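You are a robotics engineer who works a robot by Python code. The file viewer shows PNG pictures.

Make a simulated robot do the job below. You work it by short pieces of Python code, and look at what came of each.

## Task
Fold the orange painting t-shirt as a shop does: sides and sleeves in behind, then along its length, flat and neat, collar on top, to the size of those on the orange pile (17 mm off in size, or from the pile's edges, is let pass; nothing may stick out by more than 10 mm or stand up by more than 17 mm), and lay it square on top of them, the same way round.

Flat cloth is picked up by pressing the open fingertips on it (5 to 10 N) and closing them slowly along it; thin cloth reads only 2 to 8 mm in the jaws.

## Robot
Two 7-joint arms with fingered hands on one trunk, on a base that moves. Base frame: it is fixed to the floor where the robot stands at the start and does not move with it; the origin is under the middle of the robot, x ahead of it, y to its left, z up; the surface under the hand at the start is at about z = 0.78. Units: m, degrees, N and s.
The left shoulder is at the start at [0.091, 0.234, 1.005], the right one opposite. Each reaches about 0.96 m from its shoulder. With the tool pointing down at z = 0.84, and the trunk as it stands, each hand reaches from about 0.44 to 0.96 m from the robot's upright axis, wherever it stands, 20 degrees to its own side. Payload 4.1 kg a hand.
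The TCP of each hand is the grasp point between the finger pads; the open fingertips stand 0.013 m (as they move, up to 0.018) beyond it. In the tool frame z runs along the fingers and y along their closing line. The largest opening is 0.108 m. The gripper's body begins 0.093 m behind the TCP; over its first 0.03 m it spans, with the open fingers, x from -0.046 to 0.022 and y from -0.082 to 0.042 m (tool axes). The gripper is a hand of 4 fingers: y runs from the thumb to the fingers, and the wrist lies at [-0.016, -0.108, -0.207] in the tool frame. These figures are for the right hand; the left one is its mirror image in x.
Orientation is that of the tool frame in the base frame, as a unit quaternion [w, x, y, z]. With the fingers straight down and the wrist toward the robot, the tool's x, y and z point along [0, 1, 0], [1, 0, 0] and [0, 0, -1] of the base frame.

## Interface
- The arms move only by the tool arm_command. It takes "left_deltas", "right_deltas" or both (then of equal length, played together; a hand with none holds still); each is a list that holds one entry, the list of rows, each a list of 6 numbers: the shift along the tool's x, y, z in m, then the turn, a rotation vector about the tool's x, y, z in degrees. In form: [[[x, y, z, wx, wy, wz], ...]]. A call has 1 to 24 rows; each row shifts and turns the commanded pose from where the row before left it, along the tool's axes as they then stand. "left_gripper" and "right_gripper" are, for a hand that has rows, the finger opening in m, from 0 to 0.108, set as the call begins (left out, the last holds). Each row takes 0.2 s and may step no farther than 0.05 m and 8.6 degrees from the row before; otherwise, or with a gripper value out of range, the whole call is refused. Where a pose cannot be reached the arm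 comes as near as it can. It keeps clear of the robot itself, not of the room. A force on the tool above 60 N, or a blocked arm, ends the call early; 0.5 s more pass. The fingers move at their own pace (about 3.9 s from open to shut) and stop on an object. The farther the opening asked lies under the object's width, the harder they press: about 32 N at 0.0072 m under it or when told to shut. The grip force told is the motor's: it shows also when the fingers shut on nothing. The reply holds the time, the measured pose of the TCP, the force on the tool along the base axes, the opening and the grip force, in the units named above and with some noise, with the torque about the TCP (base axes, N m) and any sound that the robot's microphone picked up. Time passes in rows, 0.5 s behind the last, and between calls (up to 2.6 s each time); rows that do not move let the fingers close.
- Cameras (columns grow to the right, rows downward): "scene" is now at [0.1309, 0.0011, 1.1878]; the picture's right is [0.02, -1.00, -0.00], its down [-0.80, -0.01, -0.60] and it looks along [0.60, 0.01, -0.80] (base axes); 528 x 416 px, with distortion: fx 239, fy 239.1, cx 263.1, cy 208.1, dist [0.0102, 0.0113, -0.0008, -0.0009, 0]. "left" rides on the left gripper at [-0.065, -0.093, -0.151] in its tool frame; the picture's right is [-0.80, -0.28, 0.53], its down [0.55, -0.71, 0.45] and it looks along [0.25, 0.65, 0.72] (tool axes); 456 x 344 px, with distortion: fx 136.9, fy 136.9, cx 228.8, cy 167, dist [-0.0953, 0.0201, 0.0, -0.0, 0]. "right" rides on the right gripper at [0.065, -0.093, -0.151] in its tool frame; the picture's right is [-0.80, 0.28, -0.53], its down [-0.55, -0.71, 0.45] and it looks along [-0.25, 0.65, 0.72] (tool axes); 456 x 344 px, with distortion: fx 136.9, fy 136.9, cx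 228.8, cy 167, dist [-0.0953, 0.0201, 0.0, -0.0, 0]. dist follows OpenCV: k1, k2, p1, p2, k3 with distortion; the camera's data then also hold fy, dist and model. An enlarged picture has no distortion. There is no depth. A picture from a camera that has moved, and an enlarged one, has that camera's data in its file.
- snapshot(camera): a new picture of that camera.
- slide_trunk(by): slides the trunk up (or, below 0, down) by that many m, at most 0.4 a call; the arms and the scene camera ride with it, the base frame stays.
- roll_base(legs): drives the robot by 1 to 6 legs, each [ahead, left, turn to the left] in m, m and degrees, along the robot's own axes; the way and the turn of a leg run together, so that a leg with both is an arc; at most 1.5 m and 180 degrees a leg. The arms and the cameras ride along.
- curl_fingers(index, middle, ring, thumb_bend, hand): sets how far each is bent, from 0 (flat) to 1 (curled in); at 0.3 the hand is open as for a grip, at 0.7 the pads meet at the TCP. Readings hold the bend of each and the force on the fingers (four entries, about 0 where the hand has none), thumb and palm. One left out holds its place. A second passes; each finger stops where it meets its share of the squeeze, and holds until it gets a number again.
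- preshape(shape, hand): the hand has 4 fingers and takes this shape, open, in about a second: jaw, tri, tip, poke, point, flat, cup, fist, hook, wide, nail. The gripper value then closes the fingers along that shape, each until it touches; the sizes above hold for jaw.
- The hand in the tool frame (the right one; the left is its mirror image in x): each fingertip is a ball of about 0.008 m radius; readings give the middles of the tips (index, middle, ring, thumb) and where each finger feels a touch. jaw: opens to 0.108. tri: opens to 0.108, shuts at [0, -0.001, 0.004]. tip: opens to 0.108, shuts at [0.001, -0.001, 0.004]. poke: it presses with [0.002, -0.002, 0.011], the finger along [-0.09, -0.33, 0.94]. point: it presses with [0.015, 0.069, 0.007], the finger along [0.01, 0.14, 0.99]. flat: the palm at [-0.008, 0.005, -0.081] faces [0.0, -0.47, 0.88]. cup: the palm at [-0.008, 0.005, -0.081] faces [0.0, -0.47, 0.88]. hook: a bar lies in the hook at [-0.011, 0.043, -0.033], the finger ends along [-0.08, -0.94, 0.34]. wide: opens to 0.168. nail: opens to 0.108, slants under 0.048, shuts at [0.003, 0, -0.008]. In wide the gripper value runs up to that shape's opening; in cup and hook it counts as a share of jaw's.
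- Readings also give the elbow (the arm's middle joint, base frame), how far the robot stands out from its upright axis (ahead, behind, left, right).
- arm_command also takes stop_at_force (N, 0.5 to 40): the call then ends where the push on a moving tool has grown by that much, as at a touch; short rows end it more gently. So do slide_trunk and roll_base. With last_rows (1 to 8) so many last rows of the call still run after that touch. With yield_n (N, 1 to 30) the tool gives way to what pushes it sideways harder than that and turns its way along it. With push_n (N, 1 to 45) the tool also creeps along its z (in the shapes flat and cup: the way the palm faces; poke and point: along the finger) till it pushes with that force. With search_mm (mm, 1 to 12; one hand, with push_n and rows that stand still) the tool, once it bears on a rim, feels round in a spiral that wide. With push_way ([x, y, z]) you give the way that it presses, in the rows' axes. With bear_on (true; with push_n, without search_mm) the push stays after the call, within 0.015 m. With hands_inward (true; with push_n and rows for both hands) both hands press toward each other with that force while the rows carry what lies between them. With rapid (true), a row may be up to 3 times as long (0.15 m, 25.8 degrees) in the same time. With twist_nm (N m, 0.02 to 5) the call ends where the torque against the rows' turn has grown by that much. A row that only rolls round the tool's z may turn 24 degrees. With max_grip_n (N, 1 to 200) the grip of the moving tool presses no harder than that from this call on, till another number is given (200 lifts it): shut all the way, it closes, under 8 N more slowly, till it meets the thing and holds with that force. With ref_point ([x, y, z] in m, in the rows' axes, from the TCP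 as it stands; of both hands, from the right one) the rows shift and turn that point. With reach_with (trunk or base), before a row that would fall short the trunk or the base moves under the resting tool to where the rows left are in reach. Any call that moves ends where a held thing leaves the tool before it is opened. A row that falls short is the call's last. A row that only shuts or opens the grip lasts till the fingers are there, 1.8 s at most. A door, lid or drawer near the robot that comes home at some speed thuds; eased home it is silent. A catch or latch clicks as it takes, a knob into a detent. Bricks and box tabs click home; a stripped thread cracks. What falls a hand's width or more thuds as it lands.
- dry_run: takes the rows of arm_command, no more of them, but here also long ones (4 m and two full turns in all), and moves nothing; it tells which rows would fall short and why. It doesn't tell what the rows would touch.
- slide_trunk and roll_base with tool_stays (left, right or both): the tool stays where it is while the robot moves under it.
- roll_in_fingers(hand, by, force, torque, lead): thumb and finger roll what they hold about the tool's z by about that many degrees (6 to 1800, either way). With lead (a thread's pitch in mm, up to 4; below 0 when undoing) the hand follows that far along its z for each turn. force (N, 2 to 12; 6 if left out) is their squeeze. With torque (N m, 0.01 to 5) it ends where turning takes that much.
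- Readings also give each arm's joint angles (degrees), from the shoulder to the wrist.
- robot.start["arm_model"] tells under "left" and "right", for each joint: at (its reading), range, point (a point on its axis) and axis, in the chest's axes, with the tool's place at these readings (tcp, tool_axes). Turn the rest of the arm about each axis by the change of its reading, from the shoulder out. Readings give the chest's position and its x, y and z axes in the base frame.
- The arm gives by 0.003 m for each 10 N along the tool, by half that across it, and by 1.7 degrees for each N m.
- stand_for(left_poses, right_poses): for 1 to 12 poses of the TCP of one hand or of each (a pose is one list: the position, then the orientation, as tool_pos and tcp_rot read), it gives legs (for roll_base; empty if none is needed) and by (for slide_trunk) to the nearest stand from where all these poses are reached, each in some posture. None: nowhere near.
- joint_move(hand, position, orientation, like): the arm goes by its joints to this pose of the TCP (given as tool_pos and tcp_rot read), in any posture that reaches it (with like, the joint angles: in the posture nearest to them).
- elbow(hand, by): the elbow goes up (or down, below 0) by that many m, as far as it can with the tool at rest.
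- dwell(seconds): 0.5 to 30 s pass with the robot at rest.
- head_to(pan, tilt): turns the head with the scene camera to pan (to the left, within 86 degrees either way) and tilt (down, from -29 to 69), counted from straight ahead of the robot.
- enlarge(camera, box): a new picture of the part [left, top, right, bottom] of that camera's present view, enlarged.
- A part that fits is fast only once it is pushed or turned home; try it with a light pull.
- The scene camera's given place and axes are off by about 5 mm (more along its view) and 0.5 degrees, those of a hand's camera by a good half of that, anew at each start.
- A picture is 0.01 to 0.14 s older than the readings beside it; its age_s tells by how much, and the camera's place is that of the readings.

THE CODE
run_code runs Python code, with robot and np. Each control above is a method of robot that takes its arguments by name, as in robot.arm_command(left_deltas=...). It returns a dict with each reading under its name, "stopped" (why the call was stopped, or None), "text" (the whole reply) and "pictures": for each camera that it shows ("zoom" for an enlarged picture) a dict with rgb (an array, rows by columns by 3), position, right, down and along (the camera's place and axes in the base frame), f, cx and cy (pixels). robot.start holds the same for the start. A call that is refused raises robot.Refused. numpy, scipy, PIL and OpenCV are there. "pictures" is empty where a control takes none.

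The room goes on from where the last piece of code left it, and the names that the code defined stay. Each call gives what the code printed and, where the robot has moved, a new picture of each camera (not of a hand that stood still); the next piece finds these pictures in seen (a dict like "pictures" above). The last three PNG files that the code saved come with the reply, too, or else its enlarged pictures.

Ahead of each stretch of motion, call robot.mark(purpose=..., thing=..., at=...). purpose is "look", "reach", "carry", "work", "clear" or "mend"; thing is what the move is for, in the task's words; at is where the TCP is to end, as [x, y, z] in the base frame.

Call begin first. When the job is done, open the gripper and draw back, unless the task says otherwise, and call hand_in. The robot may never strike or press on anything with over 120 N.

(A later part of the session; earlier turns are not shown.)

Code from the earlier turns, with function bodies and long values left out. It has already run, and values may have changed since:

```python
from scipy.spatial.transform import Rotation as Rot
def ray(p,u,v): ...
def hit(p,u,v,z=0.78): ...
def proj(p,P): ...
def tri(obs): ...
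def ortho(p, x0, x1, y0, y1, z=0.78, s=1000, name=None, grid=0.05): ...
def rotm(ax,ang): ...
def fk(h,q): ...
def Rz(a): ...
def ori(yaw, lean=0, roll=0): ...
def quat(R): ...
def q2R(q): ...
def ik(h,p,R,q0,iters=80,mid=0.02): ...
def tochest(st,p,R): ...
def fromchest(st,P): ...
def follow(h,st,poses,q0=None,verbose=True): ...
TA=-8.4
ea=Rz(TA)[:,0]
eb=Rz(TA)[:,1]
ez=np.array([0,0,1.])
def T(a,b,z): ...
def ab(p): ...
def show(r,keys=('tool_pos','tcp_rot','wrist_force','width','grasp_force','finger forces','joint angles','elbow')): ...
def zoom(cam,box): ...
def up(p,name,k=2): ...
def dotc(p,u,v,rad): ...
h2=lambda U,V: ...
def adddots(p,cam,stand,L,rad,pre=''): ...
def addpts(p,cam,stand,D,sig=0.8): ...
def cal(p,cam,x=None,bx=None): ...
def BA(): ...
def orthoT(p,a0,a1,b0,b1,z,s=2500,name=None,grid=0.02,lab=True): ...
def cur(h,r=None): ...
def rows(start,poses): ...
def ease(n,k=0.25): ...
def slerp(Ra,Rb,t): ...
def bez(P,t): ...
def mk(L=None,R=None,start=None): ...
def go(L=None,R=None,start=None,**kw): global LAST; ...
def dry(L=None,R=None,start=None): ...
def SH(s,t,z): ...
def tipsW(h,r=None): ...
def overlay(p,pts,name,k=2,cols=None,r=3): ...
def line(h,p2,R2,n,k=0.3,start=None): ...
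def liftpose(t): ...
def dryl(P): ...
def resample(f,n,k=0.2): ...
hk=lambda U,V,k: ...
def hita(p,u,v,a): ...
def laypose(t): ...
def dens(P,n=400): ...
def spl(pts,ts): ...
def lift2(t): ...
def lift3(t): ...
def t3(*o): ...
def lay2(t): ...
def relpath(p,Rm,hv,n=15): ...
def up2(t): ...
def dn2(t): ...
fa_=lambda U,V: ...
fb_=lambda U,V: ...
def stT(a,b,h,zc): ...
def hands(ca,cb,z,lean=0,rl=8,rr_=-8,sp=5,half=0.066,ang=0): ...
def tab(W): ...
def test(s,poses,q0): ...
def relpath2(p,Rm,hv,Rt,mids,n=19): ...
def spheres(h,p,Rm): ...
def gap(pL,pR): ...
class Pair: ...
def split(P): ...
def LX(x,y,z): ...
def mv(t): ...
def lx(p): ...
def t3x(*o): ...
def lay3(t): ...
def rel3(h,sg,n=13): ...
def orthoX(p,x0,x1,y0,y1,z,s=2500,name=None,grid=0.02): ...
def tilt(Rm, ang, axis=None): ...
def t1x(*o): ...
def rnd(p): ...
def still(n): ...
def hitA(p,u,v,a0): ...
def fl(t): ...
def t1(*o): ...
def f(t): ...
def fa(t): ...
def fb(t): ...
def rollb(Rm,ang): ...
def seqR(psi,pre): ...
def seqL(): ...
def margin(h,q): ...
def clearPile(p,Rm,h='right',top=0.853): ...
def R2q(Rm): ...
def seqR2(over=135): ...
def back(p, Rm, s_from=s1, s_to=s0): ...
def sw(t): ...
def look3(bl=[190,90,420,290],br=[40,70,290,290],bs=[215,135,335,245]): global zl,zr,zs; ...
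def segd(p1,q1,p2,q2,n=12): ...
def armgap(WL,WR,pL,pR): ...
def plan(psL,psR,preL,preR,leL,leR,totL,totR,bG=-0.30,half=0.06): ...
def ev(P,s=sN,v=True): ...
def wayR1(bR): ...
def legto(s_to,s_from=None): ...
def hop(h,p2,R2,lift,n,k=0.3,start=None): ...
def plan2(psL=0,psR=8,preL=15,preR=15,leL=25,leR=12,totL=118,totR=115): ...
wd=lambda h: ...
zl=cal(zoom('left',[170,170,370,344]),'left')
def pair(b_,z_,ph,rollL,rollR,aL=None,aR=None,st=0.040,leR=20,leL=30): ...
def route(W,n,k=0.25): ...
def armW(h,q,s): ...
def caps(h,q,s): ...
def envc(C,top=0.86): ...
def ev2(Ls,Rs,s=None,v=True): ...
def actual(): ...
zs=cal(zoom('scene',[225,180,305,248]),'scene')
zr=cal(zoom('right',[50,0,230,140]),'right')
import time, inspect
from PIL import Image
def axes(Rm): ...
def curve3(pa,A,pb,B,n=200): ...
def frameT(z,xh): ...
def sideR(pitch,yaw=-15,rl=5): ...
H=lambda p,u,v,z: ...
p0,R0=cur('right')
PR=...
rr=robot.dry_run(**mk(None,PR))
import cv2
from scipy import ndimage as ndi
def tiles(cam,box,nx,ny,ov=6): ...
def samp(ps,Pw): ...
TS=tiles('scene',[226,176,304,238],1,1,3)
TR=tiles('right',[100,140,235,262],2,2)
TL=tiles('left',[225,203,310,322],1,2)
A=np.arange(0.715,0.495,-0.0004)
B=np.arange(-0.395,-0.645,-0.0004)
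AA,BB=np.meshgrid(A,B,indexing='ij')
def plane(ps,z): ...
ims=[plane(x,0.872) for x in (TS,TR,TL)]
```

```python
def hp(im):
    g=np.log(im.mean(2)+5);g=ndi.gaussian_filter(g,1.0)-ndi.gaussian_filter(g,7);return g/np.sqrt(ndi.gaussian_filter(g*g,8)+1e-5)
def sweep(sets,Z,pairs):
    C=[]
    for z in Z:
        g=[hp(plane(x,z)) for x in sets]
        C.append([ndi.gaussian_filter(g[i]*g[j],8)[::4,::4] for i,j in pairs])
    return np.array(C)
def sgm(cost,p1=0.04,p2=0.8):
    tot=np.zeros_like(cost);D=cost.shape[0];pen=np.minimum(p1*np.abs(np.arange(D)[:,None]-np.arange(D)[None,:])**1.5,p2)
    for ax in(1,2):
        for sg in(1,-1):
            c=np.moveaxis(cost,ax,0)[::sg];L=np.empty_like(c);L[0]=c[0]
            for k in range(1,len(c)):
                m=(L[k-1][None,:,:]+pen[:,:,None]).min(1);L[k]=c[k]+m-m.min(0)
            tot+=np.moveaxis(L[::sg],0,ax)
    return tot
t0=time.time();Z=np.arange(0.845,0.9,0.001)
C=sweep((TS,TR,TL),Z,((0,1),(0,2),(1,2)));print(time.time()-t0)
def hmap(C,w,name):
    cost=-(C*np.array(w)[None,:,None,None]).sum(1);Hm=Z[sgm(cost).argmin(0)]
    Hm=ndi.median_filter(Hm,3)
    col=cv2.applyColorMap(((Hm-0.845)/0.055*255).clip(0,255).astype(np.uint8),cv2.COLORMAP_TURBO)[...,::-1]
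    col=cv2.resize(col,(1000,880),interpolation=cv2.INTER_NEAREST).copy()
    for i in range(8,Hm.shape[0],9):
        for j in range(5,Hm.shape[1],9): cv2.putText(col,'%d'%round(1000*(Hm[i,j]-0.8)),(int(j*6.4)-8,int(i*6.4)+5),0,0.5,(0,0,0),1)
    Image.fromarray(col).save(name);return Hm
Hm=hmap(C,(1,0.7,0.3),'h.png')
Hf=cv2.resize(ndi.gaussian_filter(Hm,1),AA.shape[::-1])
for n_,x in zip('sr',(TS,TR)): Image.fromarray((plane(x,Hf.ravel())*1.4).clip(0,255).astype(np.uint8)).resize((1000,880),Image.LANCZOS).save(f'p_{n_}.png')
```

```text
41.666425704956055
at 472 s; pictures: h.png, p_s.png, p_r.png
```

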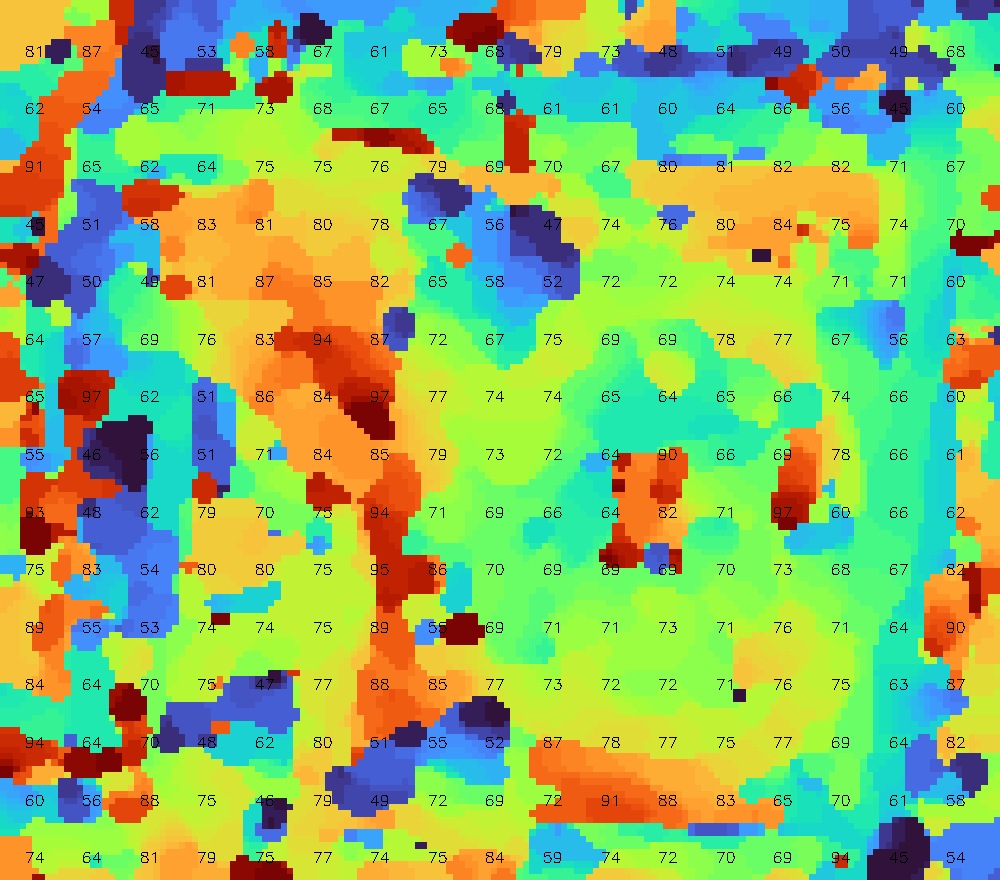

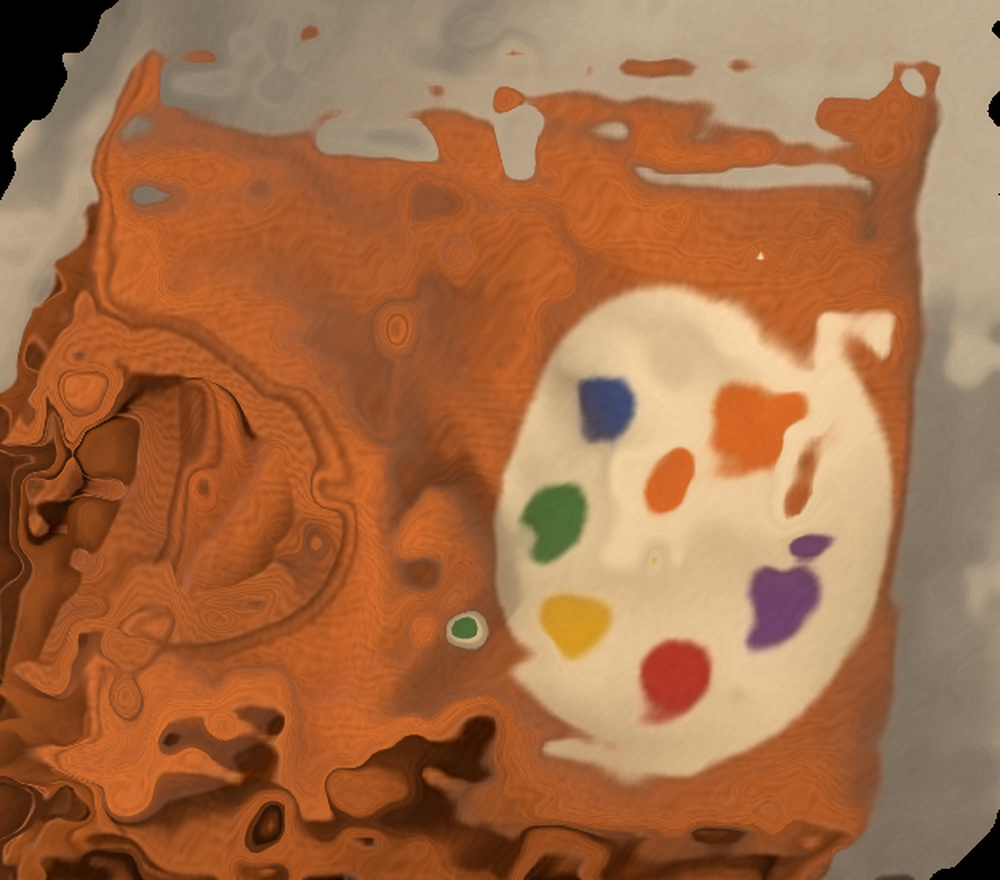

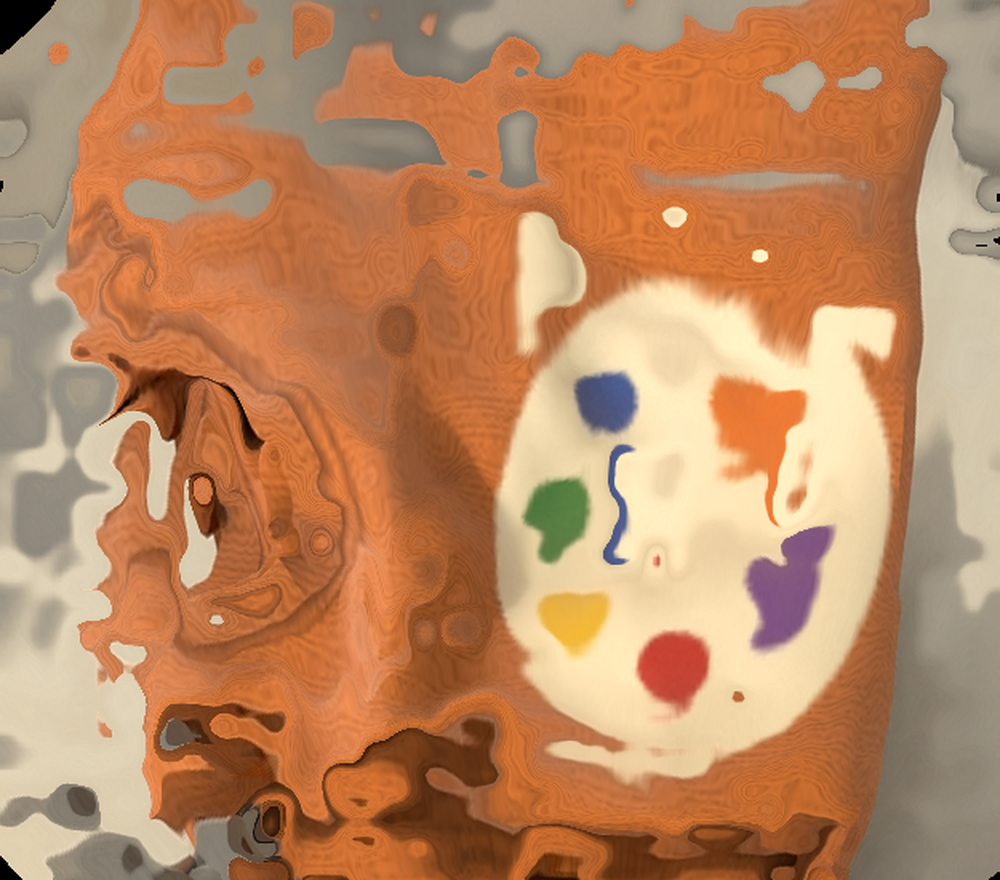

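```python
PY=-4.0
def flatR(yaw=PY,pitch=0,h='right'):
    # fingers along yaw, palm down; pitch>0: fingertips lower than the wrist
    Rm=frameT([0.47,0,-0.883],[0,1,0])
    Rm=Rot.from_rotvec(np.radians(pitch)*eb).as_matrix()@Rm
    return Rz(yaw)@Rm
print(axes(flatR()))
p0,R0=cur('right')
RF=flatR()
pH=T(0.585,-0.553,0.945)
def spinpath(R0,R1,t,sg):
    Rs=R0@Rot.from_rotvec([0,0,np.pi*sg]).as_matrix()
    return slerp(Rs,R1,t)@Rot.from_rotvec([0,0,-np.pi*sg*(1-t)]).as_matrix()
for sg in(1,-1): print(sg,axes(spinpath(R0,RF,0.5,sg)))
PR=[(bez([p0,T(0.47,-0.44,0.96),T(0.56,-0.46,0.99),pH],t),spinpath(R0,RF,t,1)) for t in ease(24,0.08)]
ev2([cur('left')]*len(PR),PR)
print(robot.dry_run(**mk(None,PR))['text'])
```

```text
[[0.07, 1.0, 0.0], [0.88, -0.06, 0.47], [0.47, -0.03, -0.88]]
1 [[-0.68, 0.03, -0.73], [0.03, 1.0, 0.01], [0.73, -0.02, -0.68]]
-1 [[0.68, -0.03, 0.73], [-0.03, -1.0, -0.01], [0.73, -0.02, -0.68]]
l [ 0.717 -0.386  0.925] e0.000 m58 arm tb 0.095 pl 0.185 wl 0.063 hand 0.095 | r [ 0.462 -0.473  0.89 ] e0.000 m19 arm tb 0.209 pl 0.200 wl 0.027 hand 0.134 | gap 0.213
l [ 0.717 -0.386  0.925] e0.000 m57 arm tb 0.104 pl 0.185 wl 0.063 hand 0.095 | r [ 0.464 -0.469  0.897] e0.000 m19 arm tb 0.220 pl 0.204 wl 0.025 hand 0.138 | gap 0.210
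l [ 0.717 -0.386  0.925] e0.000 m57 arm tb 0.106 pl 0.185 wl 0.063 hand 0.095 | r [ 0.466 -0.466  0.906] e0.000 m19 arm tb 0.233 pl 0.209 wl 0.023 hand 0.143 | gap 0.205
l [ 0.717 -0.386  0.925] e0.000 m57 arm tb 0.107 pl 0.185 wl 0.063 hand 0.095 | r [ 0.47  -0.463  0.915] e0.000 m20 arm tb 0.243 pl 0.213 wl 0.022 hand 0.147 | gap 0.201
l [ 0.717 -0.386  0.925] e0.000 m57 arm tb 0.107 pl 0.185 wl 0.063 hand 0.095 | r [ 0.474 -0.461  0.923] e0.000 m21 arm tb 0.251 pl 0.216 wl 0.022 hand 0.151 | gap 0.196
l [ 0.717 -0.386  0.925] e0.000 m57 arm tb 0.107 pl 0.185 wl 0.063 hand 0.095 | r [ 0.479 -0.459  0.93 ] e0.000 m22 arm tb 0.258 pl 0.218 wl 0.023 hand 0.154 | gap 0.191
l [ 0.717 -0.386  0.925] e0.000 m57 arm tb 0.107 pl 0.185 wl 0.063 hand 0.095 | r [ 0.484 -0.459  0.937] e0.000 m24 arm tb 0.262 pl 0.218 wl 0.026 hand 0.156 | gap 0.186
l [ 0.717 -0.386  0.925] e0.000 m57 arm tb 0.107 pl 0.185 wl 0.063 hand 0.095 | r [ 0.49  -0.458  0.943] e0.000 m26 arm tb 0.265 pl 0.218 wl 0.030 hand 0.158 | gap 0.181
l [ 0.717 -0.386  0.925] e0.000 m57 arm tb 0.107 pl 0.185 wl 0.063 hand 0.095 | r [ 0.496 -0.459  0.948] e0.000 m27 arm tb 0.267 pl 0.217 wl 0.035 hand 0.160 | gap 0.176
l [ 0.717 -0.386  0.925] e0.000 m57 arm tb 0.107 pl 0.185 wl 0.063 hand 0.095 | r [ 0.503 -0.461  0.953] e0.000 m29 arm tb 0.254 pl 0.216 wl 0.041 hand 0.160 | gap 0.171
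l [ 0.717 -0.386  0.925] e0.000 m57 arm tb 0.107 pl 0.185 wl 0.063 hand 0.095 | r [ 0.51  -0.463  0.957] e0.000 m30 arm tb 0.240 pl 0.213 wl 0.047 hand 0.161 | gap 0.166
l [ 0.717 -0.386  0.925] e0.000 m57 arm tb 0.107 pl 0.185 wl 0.063 hand 0.095 | r [ 0.517 -0.466  0.96 ] e0.000 m31 arm tb 0.227 pl 0.211 wl 0.052 hand 0.161 | gap 0.162
l [ 0.717 -0.386  0.925] e0.000 m57 arm tb 0.107 pl 0.185 wl 0.063 hand 0.095 | r [ 0.524 -0.47   0.963] e0.000 m32 arm tb 0.217 pl 0.208 wl 0.058 hand 0.160 | gap 0.158
l [ 0.717 -0.386  0.925] e0.000 m57 arm tb 0.107 pl 0.185 wl 0.063 hand 0.095 | r [ 0.532 -0.474  0.965] e0.000 m33 arm tb 0.210 pl 0.204 wl 0.062 hand 0.159 | gap 0.155
l [ 0.717 -0.386  0.925] e0.000 m57 arm tb 0.107 pl 0.185 wl 0.063 hand 0.095 | r [ 0.539 -0.48   0.966] e0.000 m34 arm tb 0.204 pl 0.201 wl 0.065 hand 0.158 | gap 0.152
l [ 0.717 -0.386  0.925] e0.000 m57 arm tb 0.107 pl 0.185 wl 0.063 hand 0.095 | r [ 0.546 -0.486  0.966] e0.000 m34 arm tb 0.198 pl 0.197 wl 0.068 hand 0.156 | gap 0.150
l [ 0.717 -0.386  0.925] e0.000 m57 arm tb 0.107 pl 0.185 wl 0.063 hand 0.095 | r [ 0.553 -0.493  0.966] e0.000 m35 arm tb 0.191 pl 0.194 wl 0.073 hand 0.154 | gap 0.149
l [ 0.717 -0.386  0.925] e0.000 m57 arm tb 0.107 pl 0.185 wl 0.063 hand 0.095 | r [ 0.559 -0.5    0.964] e0.000 m36 arm tb 0.181 pl 0.190 wl 0.080 hand 0.151 | gap 0.149
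l [ 0.717 -0.386  0.925] e0.000 m57 arm tb 0.107 pl 0.185 wl 0.063 hand 0.095 | r [ 0.566 -0.509  0.962] e0.000 m37 arm tb 0.171 pl 0.186 wl 0.088 hand 0.149 | gap 0.150
l [ 0.717 -0.386  0.925] e0.000 m57 arm tb 0.107 pl 0.185 wl 0.063 hand 0.095 | r [ 0.571 -0.519  0.959] e0.000 m39 arm tb 0.162 pl 0.183 wl 0.096 hand 0.145 | gap 0.152
l [ 0.717 -0.386  0.925] e0.000 m57 arm tb 0.107 pl 0.185 wl 0.063 hand 0.095 | r [ 0.577 -0.529  0.956] e0.000 m40 arm tb 0.156 pl 0.179 wl 0.103 hand 0.142 | gap 0.156
l [ 0.717 -0.386  0.925] e0.000 m57 arm tb 0.107 pl 0.185 wl 0.063 hand 0.095 | r [ 0.581 -0.54   0.951] e0.000 m42 arm tb 0.152 pl 0.175 wl 0.109 hand 0.138 | gap 0.161
l [ 0.717 -0.386  0.925] e0.000 m57 arm tb 0.107 pl 0.185 wl 0.063 hand 0.095 | r [ 0.584 -0.55   0.947] e0.000 m43 arm tb 0.151 pl 0.171 wl 0.111 hand 0.134 | gap 0.166
l [ 0.717 -0.386  0.925] e0.000 m57 arm tb 0.107 pl 0.185 wl 0.063 hand 0.095 | r [ 0.585 -0.553  0.945] e0.000 m44 arm tb 0.155 pl 0.170 wl 0.109 hand 0.133 | gap 0.168
every row is in reach
right fingertips at the last pose, as now bent (base frame): [[0.516, -0.628, 0.95], [0.511, -0.646, 0.95], [0.506, -0.664, 0.954], [0.483, -0.631, 0.934]]
at 472 s; pictures: scene
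```

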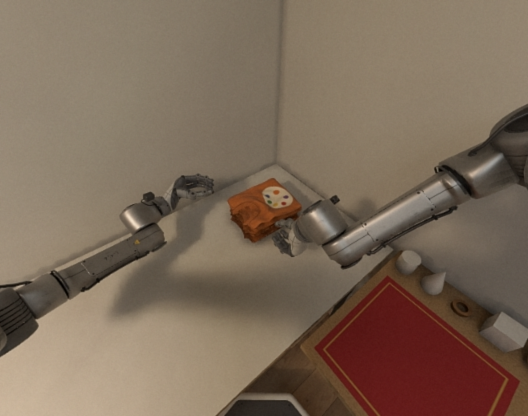

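```python
PR=[(bez([p0,T(0.485,-0.43,0.965),T(0.59,-0.44,0.985),pH],t),Rz(-12*np.sin(np.pi*t))@spinpath(R0,RF,t,1)) for t in ease(24,0.06)]
a_=np.array(rows(cur('right'),PR));print(np.linalg.norm(a_[:,3:],axis=1).round(1))
import io,contextlib
def evmin(Ls,Rs):
    b=io.StringIO()
    with contextlib.redirect_stdout(b): ev2(Ls,Rs)
    import re
    for h in 'lr':
        v=np.array([[float(x) for x in m] for m in re.findall(h+r' \[[^\]]*\] e([\d.]+) m(-?\d+) arm tb (-?[\d.]+) pl (-?[\d.]+) wl (-?[\d.]+) hand (-?[\d.]+)',b.getvalue())])
        if len(v): print(h,'err',v[:,0].max(),'min margin,tb,pl,wl,hand',v[:,1:].min(0))
    g=re.findall(r'gap (-?[\d.]+)',b.getvalue())
    if g: print('gap',min(map(float,g)))
evmin([cur('left')]*len(PR),PR)
rr=robot.dry_run(**mk(None,PR));print(rr['text'])
```

```text
[3.1 9.1 9.1 9.1 9.  9.  8.9 8.8 8.7 8.6 8.5 8.3 8.2 8.  7.8 7.7 7.5 7.4
 7.2 7.1 7.  6.9 6.9 2.4]
l err 0.0 min margin,tb,pl,wl,hand [57.     0.095  0.185  0.063  0.095]
r err 0.0 min margin,tb,pl,wl,hand [19.     0.154  0.17   0.027  0.133]
gap 0.131
Traceback (most recent call last):
  File "code248", line 14, in <module>
    rr=robot.dry_run(**mk(None,PR));print(rr['text'])
                       ~~^^^^^^^^^
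  File "code14", line 24, in mk
    a=np.array(rw);assert np.linalg.norm(a[:,:3],axis=1).max()<0.05 and np.linalg.norm(a[:,3:],axis=1).max()<8.6,(h,np.linalg.norm(a[:,:3],axis=1).max(),np.linalg.norm(a[:,3:],axis=1).max())
                          ^^^^^^^^^^^^^^^^^^^^^^^^^^^^^^^^^^^^^^^^^^^^^^^^^^^^^^^^^^^^^^^^^^^^^^^^^^^^^^^^^^^^^^
AssertionError: ('right', np.float64(0.014706325616451865), np.float64(9.084194930589849))
at 472 s; pictures: none, as the robot has not moved
```

```python
def resamp(f,n,k=0.1):
    ts=np.linspace(0,1,300);P=[f(t) for t in ts]
    d=[max(np.linalg.norm(b[0]-a[0])/0.04,np.degrees(Rot.from_matrix(b[1]@a[1].T).magnitude())/8.6) for a,b in zip(P,P[1:])]
    s=np.r_[0,np.cumsum(d)];return [f(np.interp(e*s[-1],s,ts)) for e in ease(n,k)]
PR=resamp(lambda t:(bez([p0,T(0.485,-0.43,0.965),T(0.59,-0.44,0.985),pH],t),Rz(-12*np.sin(np.pi*t))@spinpath(R0,RF,t,1)),24,0.07)
a_=np.array(rows(cur('right'),PR));print(np.linalg.norm(a_[:,3:],axis=1).round(1))
evmin([cur('left')]*len(PR),PR)
rr=robot.dry_run(**mk(None,PR));print(rr['text'])
if 'every row is in reach' in rr['text']:
    robot.mark(purpose="reach",thing="orange painting t-shirt",at=[float(x) for x in PR[-1][0]])
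    r=go(None,PR);actual()
    r=robot.preshape(shape='flat',hand='right');LAST=r;show(r)
    print(np.array(r['right_fingertips']));print(np.array([ab(x) for x in tipsW('right')]).round(3).tolist())
    look3(bl=[200,180,400,344],br=[60,40,330,300],bs=[215,150,345,250])
```

```text
[2.5 7.4 8.2 8.2 8.2 8.2 8.2 8.2 8.2 8.2 8.2 8.2 8.2 8.2 8.2 8.2 8.2 8.2
 8.2 8.2 8.2 8.2 7.4 2.5]
l err 0.0 min margin,tb,pl,wl,hand [57.     0.095  0.185  0.063  0.095]
r err 0.0 min margin,tb,pl,wl,hand [19.     0.152  0.17   0.027  0.133]
gap 0.131
every row is in reach
right fingertips at the last pose, as now bent (base frame): [[0.516, -0.628, 0.95], [0.512, -0.647, 0.95], [0.506, -0.664, 0.954], [0.483, -0.631, 0.935]]
t 477.2 stopped None base [0.014, -0.0807, -46.2] chest [0.0179, -0.0817, 1.2402]
left {'tool_pos': [0.6526, -0.4859, 0.9253], 'tcp_rot': [0.326, 0.68, 0.325, -0.57], 'wrist_force': [-1.3, -2.2, 3.3], 'width': 0.0246, 'grasp_force': 0.1, 'finger forces': [0.1, 0.0, 0.0, 0.1, 0.1, 0.1], 'joint angles': [29.7, 44.3, -49.1, 80.2, 19.9, 14.7, 114.3], 'elbow': [0.543, 0.051, 1.006]}
right {'tool_pos': [0.4975, -0.6332, 0.9455], 'tcp_rot': [0.187, 0.758, 0.606, 0.153], 'wrist_force': [-3.1, 1.2, 0.1], 'width': 0.0206, 'grasp_force': 0.0, 'finger forces': [0.0, 0.0, 0.0, 0.0, 0.1, 0.0], 'joint angles': [35.3, 24.0, -37.3, 100.1, 19.9, -47.7, 24.0], 'elbow': [-0.015, -0.556, 0.968]}
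  >> right joints allow a turn about the tool's z of: [70.0, -220.0]
right off mm [-0.4 -0.7  0.5] deg [ 0.3 -0.  -0.2]
left table 0.064 pile 0.183 wall 0.064 tcp [ 0.7166 -0.3854  0.9253]
right table 0.119 pile 0.172 wall 0.148 tcp [ 0.5847 -0.5537  0.9455]
t 478.1 stopped None base [0.014, -0.0807, -46.2] chest [0.018, -0.0817, 1.2402]
left {'tool_pos': [0.6527, -0.4859, 0.9252], 'tcp_rot': [0.326, 0.68, 0.325, -0.57], 'wrist_force': [-1.4, -2.0, 3.2], 'width': 0.0246, 'grasp_force': 0.1, 'finger forces': [0.0, 0.0, 0.0, 0.0, 0.0, 0.0], 'joint angles': [29.7, 44.3, -49.1, 80.2, 19.9, 14.7, 114.3], 'elbow': [0.543, 0.051, 1.006]}
right {'tool_pos': [0.4978, -0.633, 0.9457], 'tcp_rot': [0.189, 0.757, 0.606, 0.152], 'wrist_force': [-3.0, 0.6, 0.1], 'width': 0.1038, 'grasp_force': 0.0, 'finger forces': [0.1, 0.1, 0.0, 0.0, 0.0, 0.0], 'joint angles': [35.4, 24.0, -37.3, 100.1, 19.8, -47.7, 24.0], 'elbow': [-0.015, -0.556, 0.968]}
[[ 0.0123  0.1016 -0.0241]
 [-0.0111  0.1107 -0.0169]
 [-0.0352  0.0991 -0.0187]
 [ 0.013   0.0501 -0.0258]]
[[0.664, -0.547, 1.015], [0.674, -0.571, 1.013], [0.661, -0.594, 1.009], [0.618, -0.543, 0.992]]
at 478 s; pictures: scene, right, zl.png, zr.png, zs.png
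```

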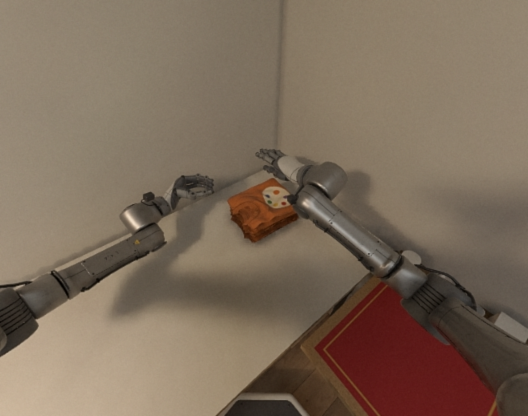

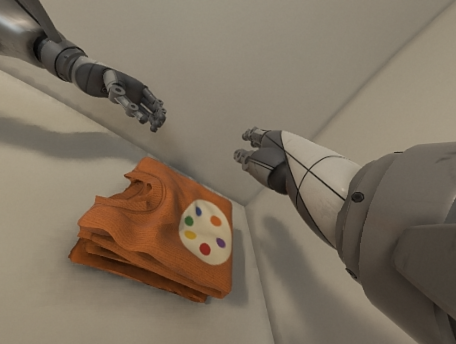

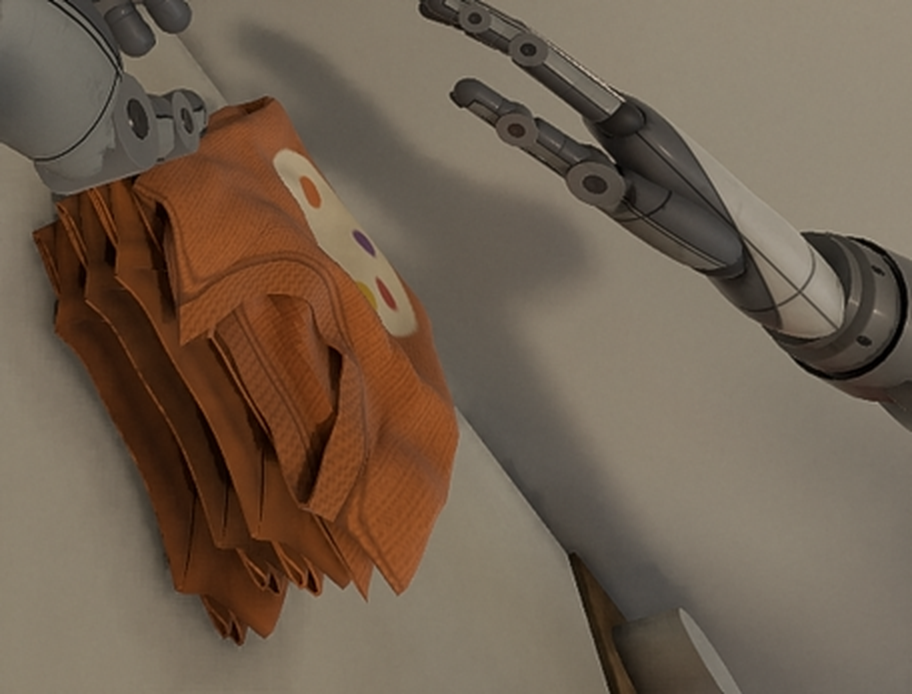

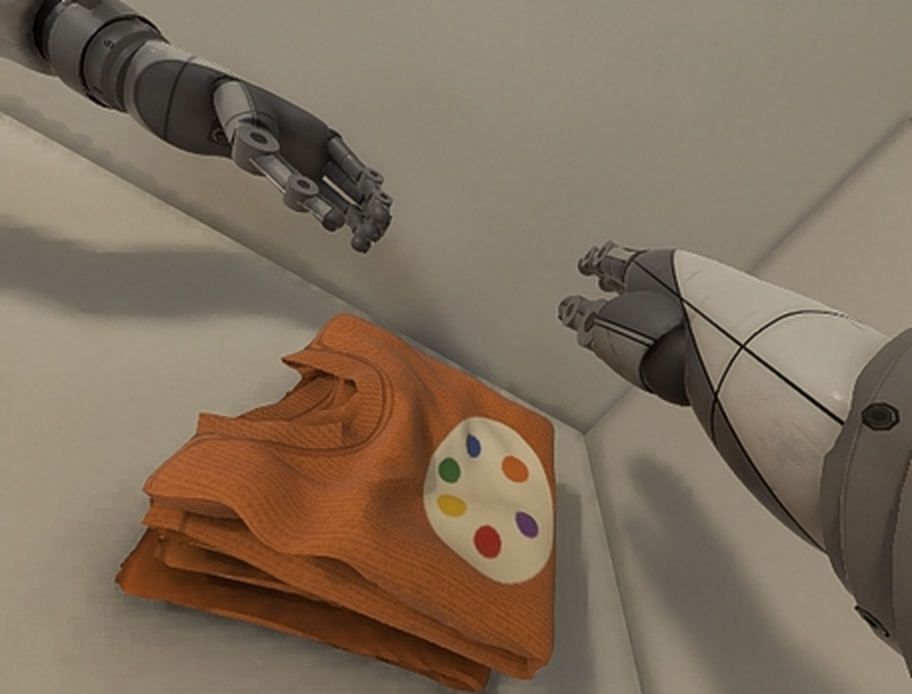

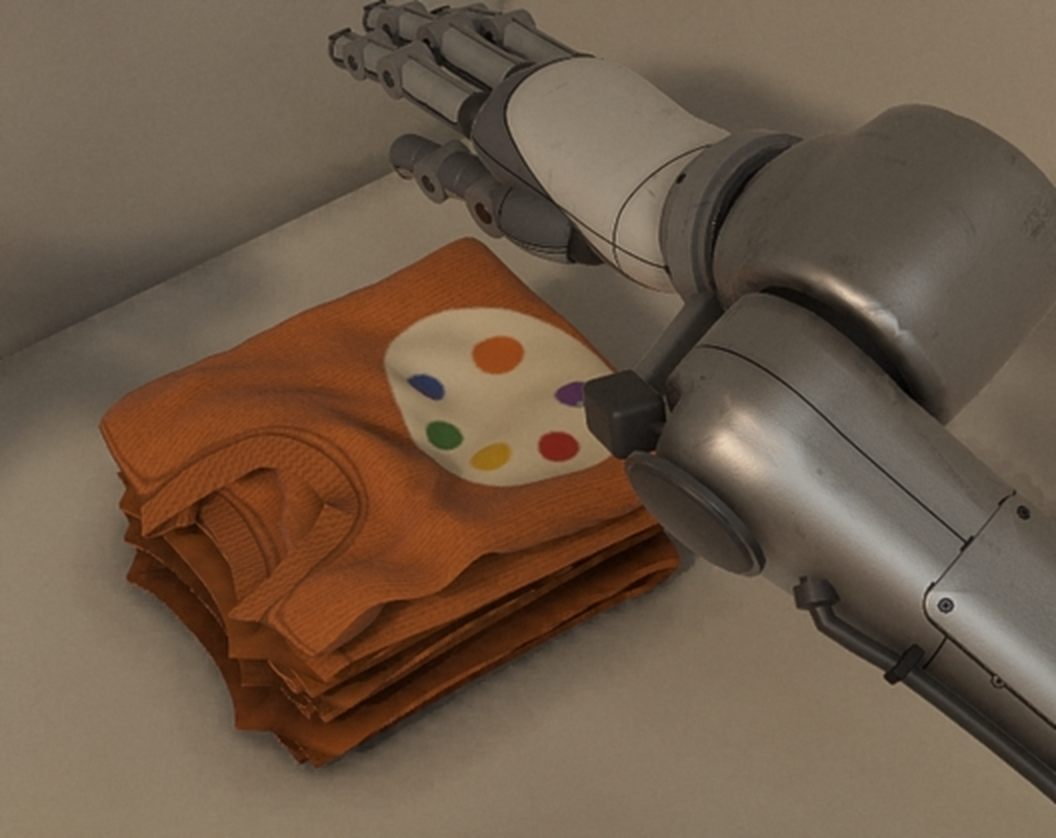

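```python
z1=cal(zoom('right',[75,148,205,250]),'right');up(z1,'a.png',2)
z2=cal(zoom('scene',[225,185,290,237]),'scene');up(z2,'b.png',2)
z3=cal(zoom('left',[222,215,312,305]),'left');up(z3,'c.png',2)
for p in (z1,z3,z2): print(ab(p['position']).round(4))
```

```text
[ 0.4347 -0.4759  1.0341]
[ 0.693  -0.2151  1.003 ]
[ 0.1318 -0.163   1.4519]
at 478 s; pictures: a.png, b.png, c.png
```

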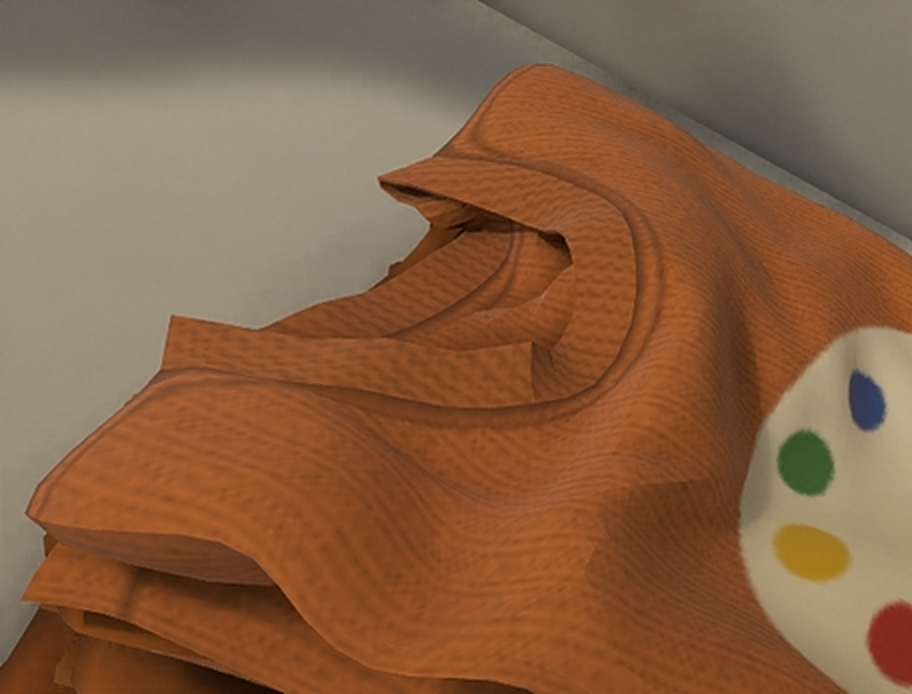

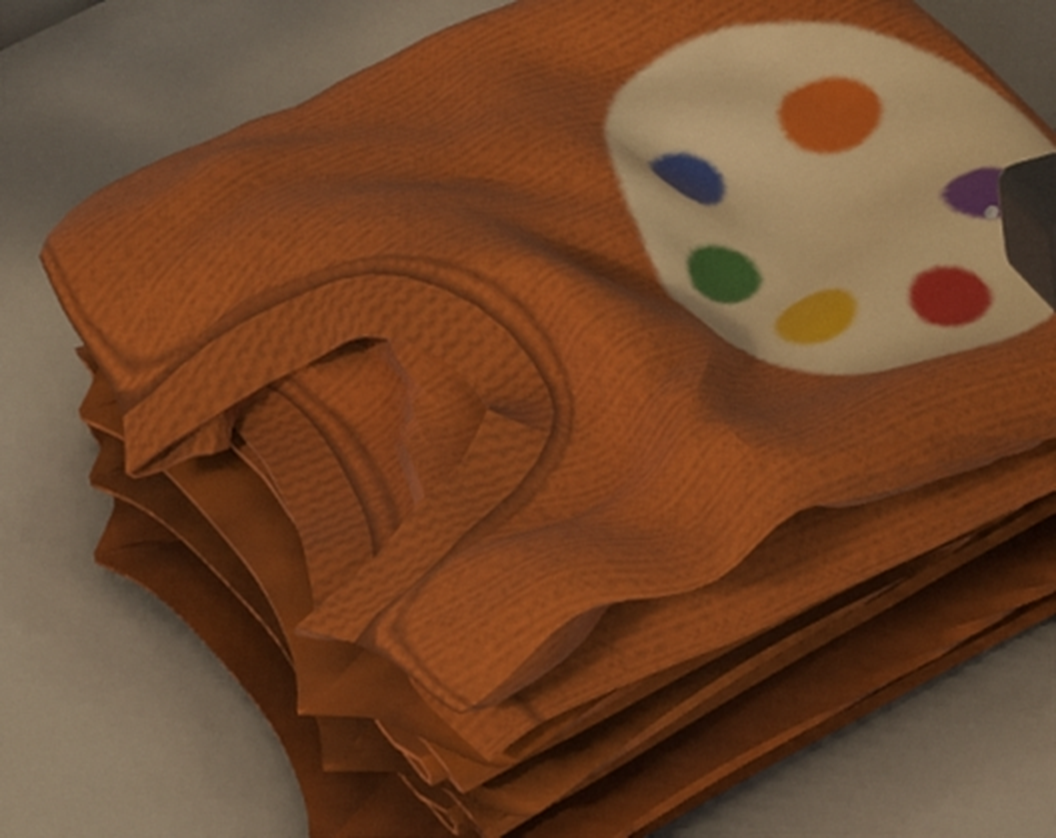

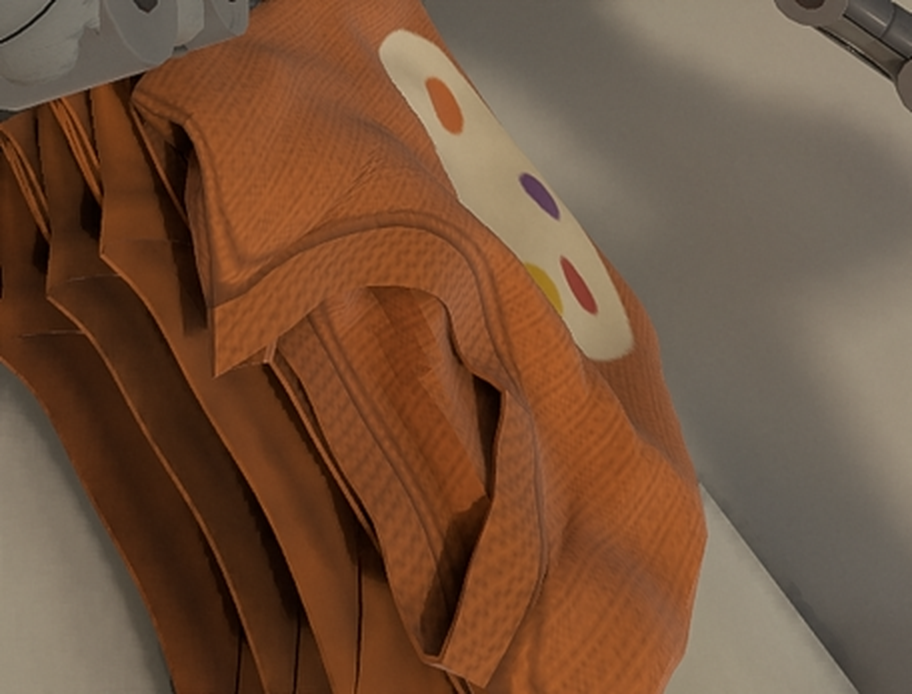

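```python
cS=[(123,415),(170,372),(220,335),(290,296),(360,276),(420,278),(480,308),(530,355),(553,410),(535,465),(480,520),(420,578),(362,637)]
cR=[(435,156),(490,162),(545,172),(590,190),(622,213),(635,260),(633,315),(615,360),(590,388),(540,403),(470,408),(390,400),(310,384),(240,372),(163,368)]
cL=[(215,308),(255,282),(300,254),(350,231),(400,225),(440,238),(468,272),(485,320),(505,370),(530,430),(540,500),(538,570),(515,630),(485,685)]
print('S-R');curve3(z2,cS,z1,cR,150)
print('S-L');curve3(z2,cS[:7],z3,cL[:8],100)
print('far shoulder seam');curve3(z3,[(135,97),(165,113),(187,125),(200,160),(207,230),(213,300)],z2,[(50,236),(42,258),(62,300),(90,355),(123,410)],80)
print('near edge');print(t3((z2,470,708),(z1,27,515)),t3((z2,607,606),(z1,270,575)),t3((z2,712,580),(z1,385,672)))
print('tips',t3((z2,129,474),(z1,379,179)),t3((z2,129,474),(z3,216,376)),t3((z2,297,632),(z1,172,316)),t3((z2,385,341),(z1,565,237)),t3((z2,488,406),(z1,531,342)))
```

```text
S-R
(123, 415) [627. 331.] [ 0.7936 -0.4901  0.6723] [0.1 0.1]
(170, 372) [468. 160.] [ 0.6379 -0.4255  0.8607] [0.1 0.1]
(220, 335) [511. 166.] [ 0.6338 -0.4362  0.8686] [0.1 0.1]
(290, 296) [634. 255.] [ 0.6674 -0.4736  0.8304] [0. 0.]
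(360, 276) [628. 234.] [ 0.6303 -0.4697  0.8686] [0. 0.]
(420, 278) [570. 182.] [ 0.5862 -0.4564  0.9112] [0. 0.]
(480, 308) [484. 161.] [ 0.5538 -0.4485  0.9336] [0.1 0.1]
(530, 355) [614. 361.] [ 0.5874 -0.4834  0.8706] [0.2 0.2]
(553, 410) [556. 398.] [ 0.5707 -0.477   0.8723] [0.1 0.1]
(535, 465) [469. 408.] [ 0.5599 -0.4643  0.8736] [0. 0.]
(480, 520) [365. 395.] [ 0.5568 -0.4482  0.8707] [0. 0.]
(420, 578) [229. 371.] [ 0.5512 -0.4295  0.8713] [0. 0.]
(362, 637) [163. 368.] [ 0.5565 -0.4179  0.8575] [0.7 0.7]
S-L
(123, 415) [218. 306.] [ 0.6398 -0.4141  0.8533] [0.1 0.1]
(170, 372) [267. 274.] [ 0.6369 -0.425   0.8619] [0.1 0.1]
(220, 335) [312. 248.] [ 0.6334 -0.436   0.8692] [0. 0.]
(290, 296) [470. 278.] [ 0.6097 -0.4401  0.8974] [0. 0.]
(360, 276) [438. 237.] [ 0.6139 -0.4596  0.8877] [0.1 0.1]
(420, 278) [438. 237.] [ 0.6101 -0.4718  0.8822] [0.4 0.4]
(480, 308) [378. 228.] [ 0.6144 -0.4895  0.8593] [0.1 0.1]
far shoulder seam
(135, 97) [ 43. 255.] [ 0.6871 -0.4239  0.8582] [0.1 0.1]
(165, 113) [ 42. 257.] [ 0.6799 -0.4203  0.8654] [0. 0.]
(187, 125) [ 42. 257.] [ 0.675  -0.4179  0.8705] [0.1 0.1]
(200, 160) [ 55. 286.] [ 0.6671 -0.4162  0.8692] [0. 0.]
(207, 230) [ 86. 348.] [ 0.6541 -0.4149  0.8614] [0.1 0.1]
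(213, 300) [123. 410.] [ 0.6413 -0.4149  0.8527] [0.3 0.3]
near edge
(array([ 0.5267, -0.4232,  0.8601]), array([0.6, 0.6])) (array([ 0.5245, -0.4556,  0.8691]), array([0.1, 0.1])) (array([ 0.5181, -0.4774,  0.867 ]), array([0.3, 0.3]))
tips (array([ 0.6331, -0.41  ,  0.8448]), array([1., 1.])) (array([ 0.6298, -0.4085,  0.8472]), array([0.1, 0.1])) (array([ 0.5689, -0.4101,  0.8535]), array([1.1, 1.1])) (array([ 0.6045, -0.4585,  0.8792]), array([1.7, 1.7])) (array([ 0.5791, -0.4664,  0.874 ]), array([0.4, 0.4]))
at 478 s; pictures: none, as the robot has not moved
```

```python
tf=np.array(LAST['right_fingertips'])
def padR(yaw=PY,pitch=33,rl=6):
    Rm=flatR(yaw,pitch);return Rot.from_rotvec(-np.radians(rl)*(Rz(yaw)@ea)).as_matrix()@Rm
RP=padR();print((np.array([Rz(-TA)@RP@t for t in tf])-Rz(-TA)@RP@tf[1]).round(4))
p0,R0=cur('right');m0=p0+R0@tf[1]
m1=T(0.656,-0.463,0.867)
def f(t):
    Rm=slerp(R0,RP,min(1,t/0.7));return (bez([m0,T(0.665,-0.50,0.99),T(0.656,-0.463,0.95),m1],t)-Rm@tf[1],Rm)
PR=[f(t) for t in ease(14,0.35)]+[f(1)]*2
evmin([cur('left')]*len(PR),PR)
rr=robot.dry_run(**mk(None,PR));print(rr['text'])
```

```text
[[-0.0067  0.0246  0.0055]
 [ 0.      0.      0.    ]
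 [-0.013  -0.0228  0.0053]
 [-0.0577  0.0295  0.0115]]
l err 0.0 min margin,tb,pl,wl,hand [57.     0.095  0.185  0.063  0.095]
r err 0.0 min margin,tb,pl,wl,hand [37.     0.142  0.134  0.078  0.076]
gap 0.108
every row is in reach
right fingertips at the last pose, as now bent (base frame): [[0.578, -0.529, 0.872], [0.581, -0.554, 0.867], [0.564, -0.575, 0.873], [0.528, -0.516, 0.879]]
at 478 s; pictures: scene
```

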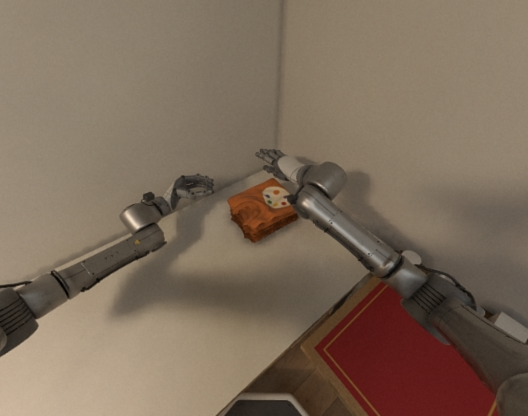

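```python
robot.mark(purpose="work",thing="orange painting t-shirt",at=[float(x) for x in PR[-1][0]])
r=go(None,PR);actual();print(np.array([ab(x) for x in tipsW('right')]).round(4).tolist())
look3(bl=[205,190,345,330],br=[90,70,300,280],bs=[220,165,320,245])
```

```text
t 481.5 stopped None base [0.014, -0.0807, -46.2] chest [0.0184, -0.0813, 1.2402]
left {'tool_pos': [0.6528, -0.4858, 0.9252], 'tcp_rot': [0.326, 0.68, 0.325, -0.57], 'wrist_force': [-1.1, -0.8, 2.7], 'width': 0.0246, 'grasp_force': 0.0, 'finger forces': [0.0, 0.1, 0.1, 0.0, 0.1, 0.0], 'joint angles': [29.7, 44.3, -49.1, 80.2, 19.9, 14.7, 114.3], 'elbow': [0.543, 0.051, 1.006]}
right {'tool_pos': [0.4742, -0.52, 0.8586], 'tcp_rot': [0.001, 0.777, 0.626, -0.068], 'wrist_force': [-2.0, 0.8, 0.1], 'width': 0.1038, 'grasp_force': 0.0, 'finger forces': [0.0, 0.1, 0.1, 0.0, 0.1, 0.0], 'joint angles': [42.9, 15.5, -50.9, 97.1, 22.8, -82.0, 30.6], 'elbow': [0.059, -0.533, 0.981]}
  >> right joints allow a turn about the tool's z of: [80.0, -120.0]
right off mm [-0.2 -0.2 -0. ] deg [-0.2 -0.1  0.4]
left table 0.064 pile 0.183 wall 0.064 tcp [ 0.7168 -0.3852  0.9252]
right table 0.132 pile 0.135 wall 0.181 tcp [ 0.5451 -0.4451  0.8586]
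[[0.652, -0.4365, 0.874], [0.6591, -0.4615, 0.8713], [0.6507, -0.4847, 0.8789], [0.6025, -0.4321, 0.8821]]
at 482 s; pictures: scene, right, zl.png, zr.png, zs.png
```

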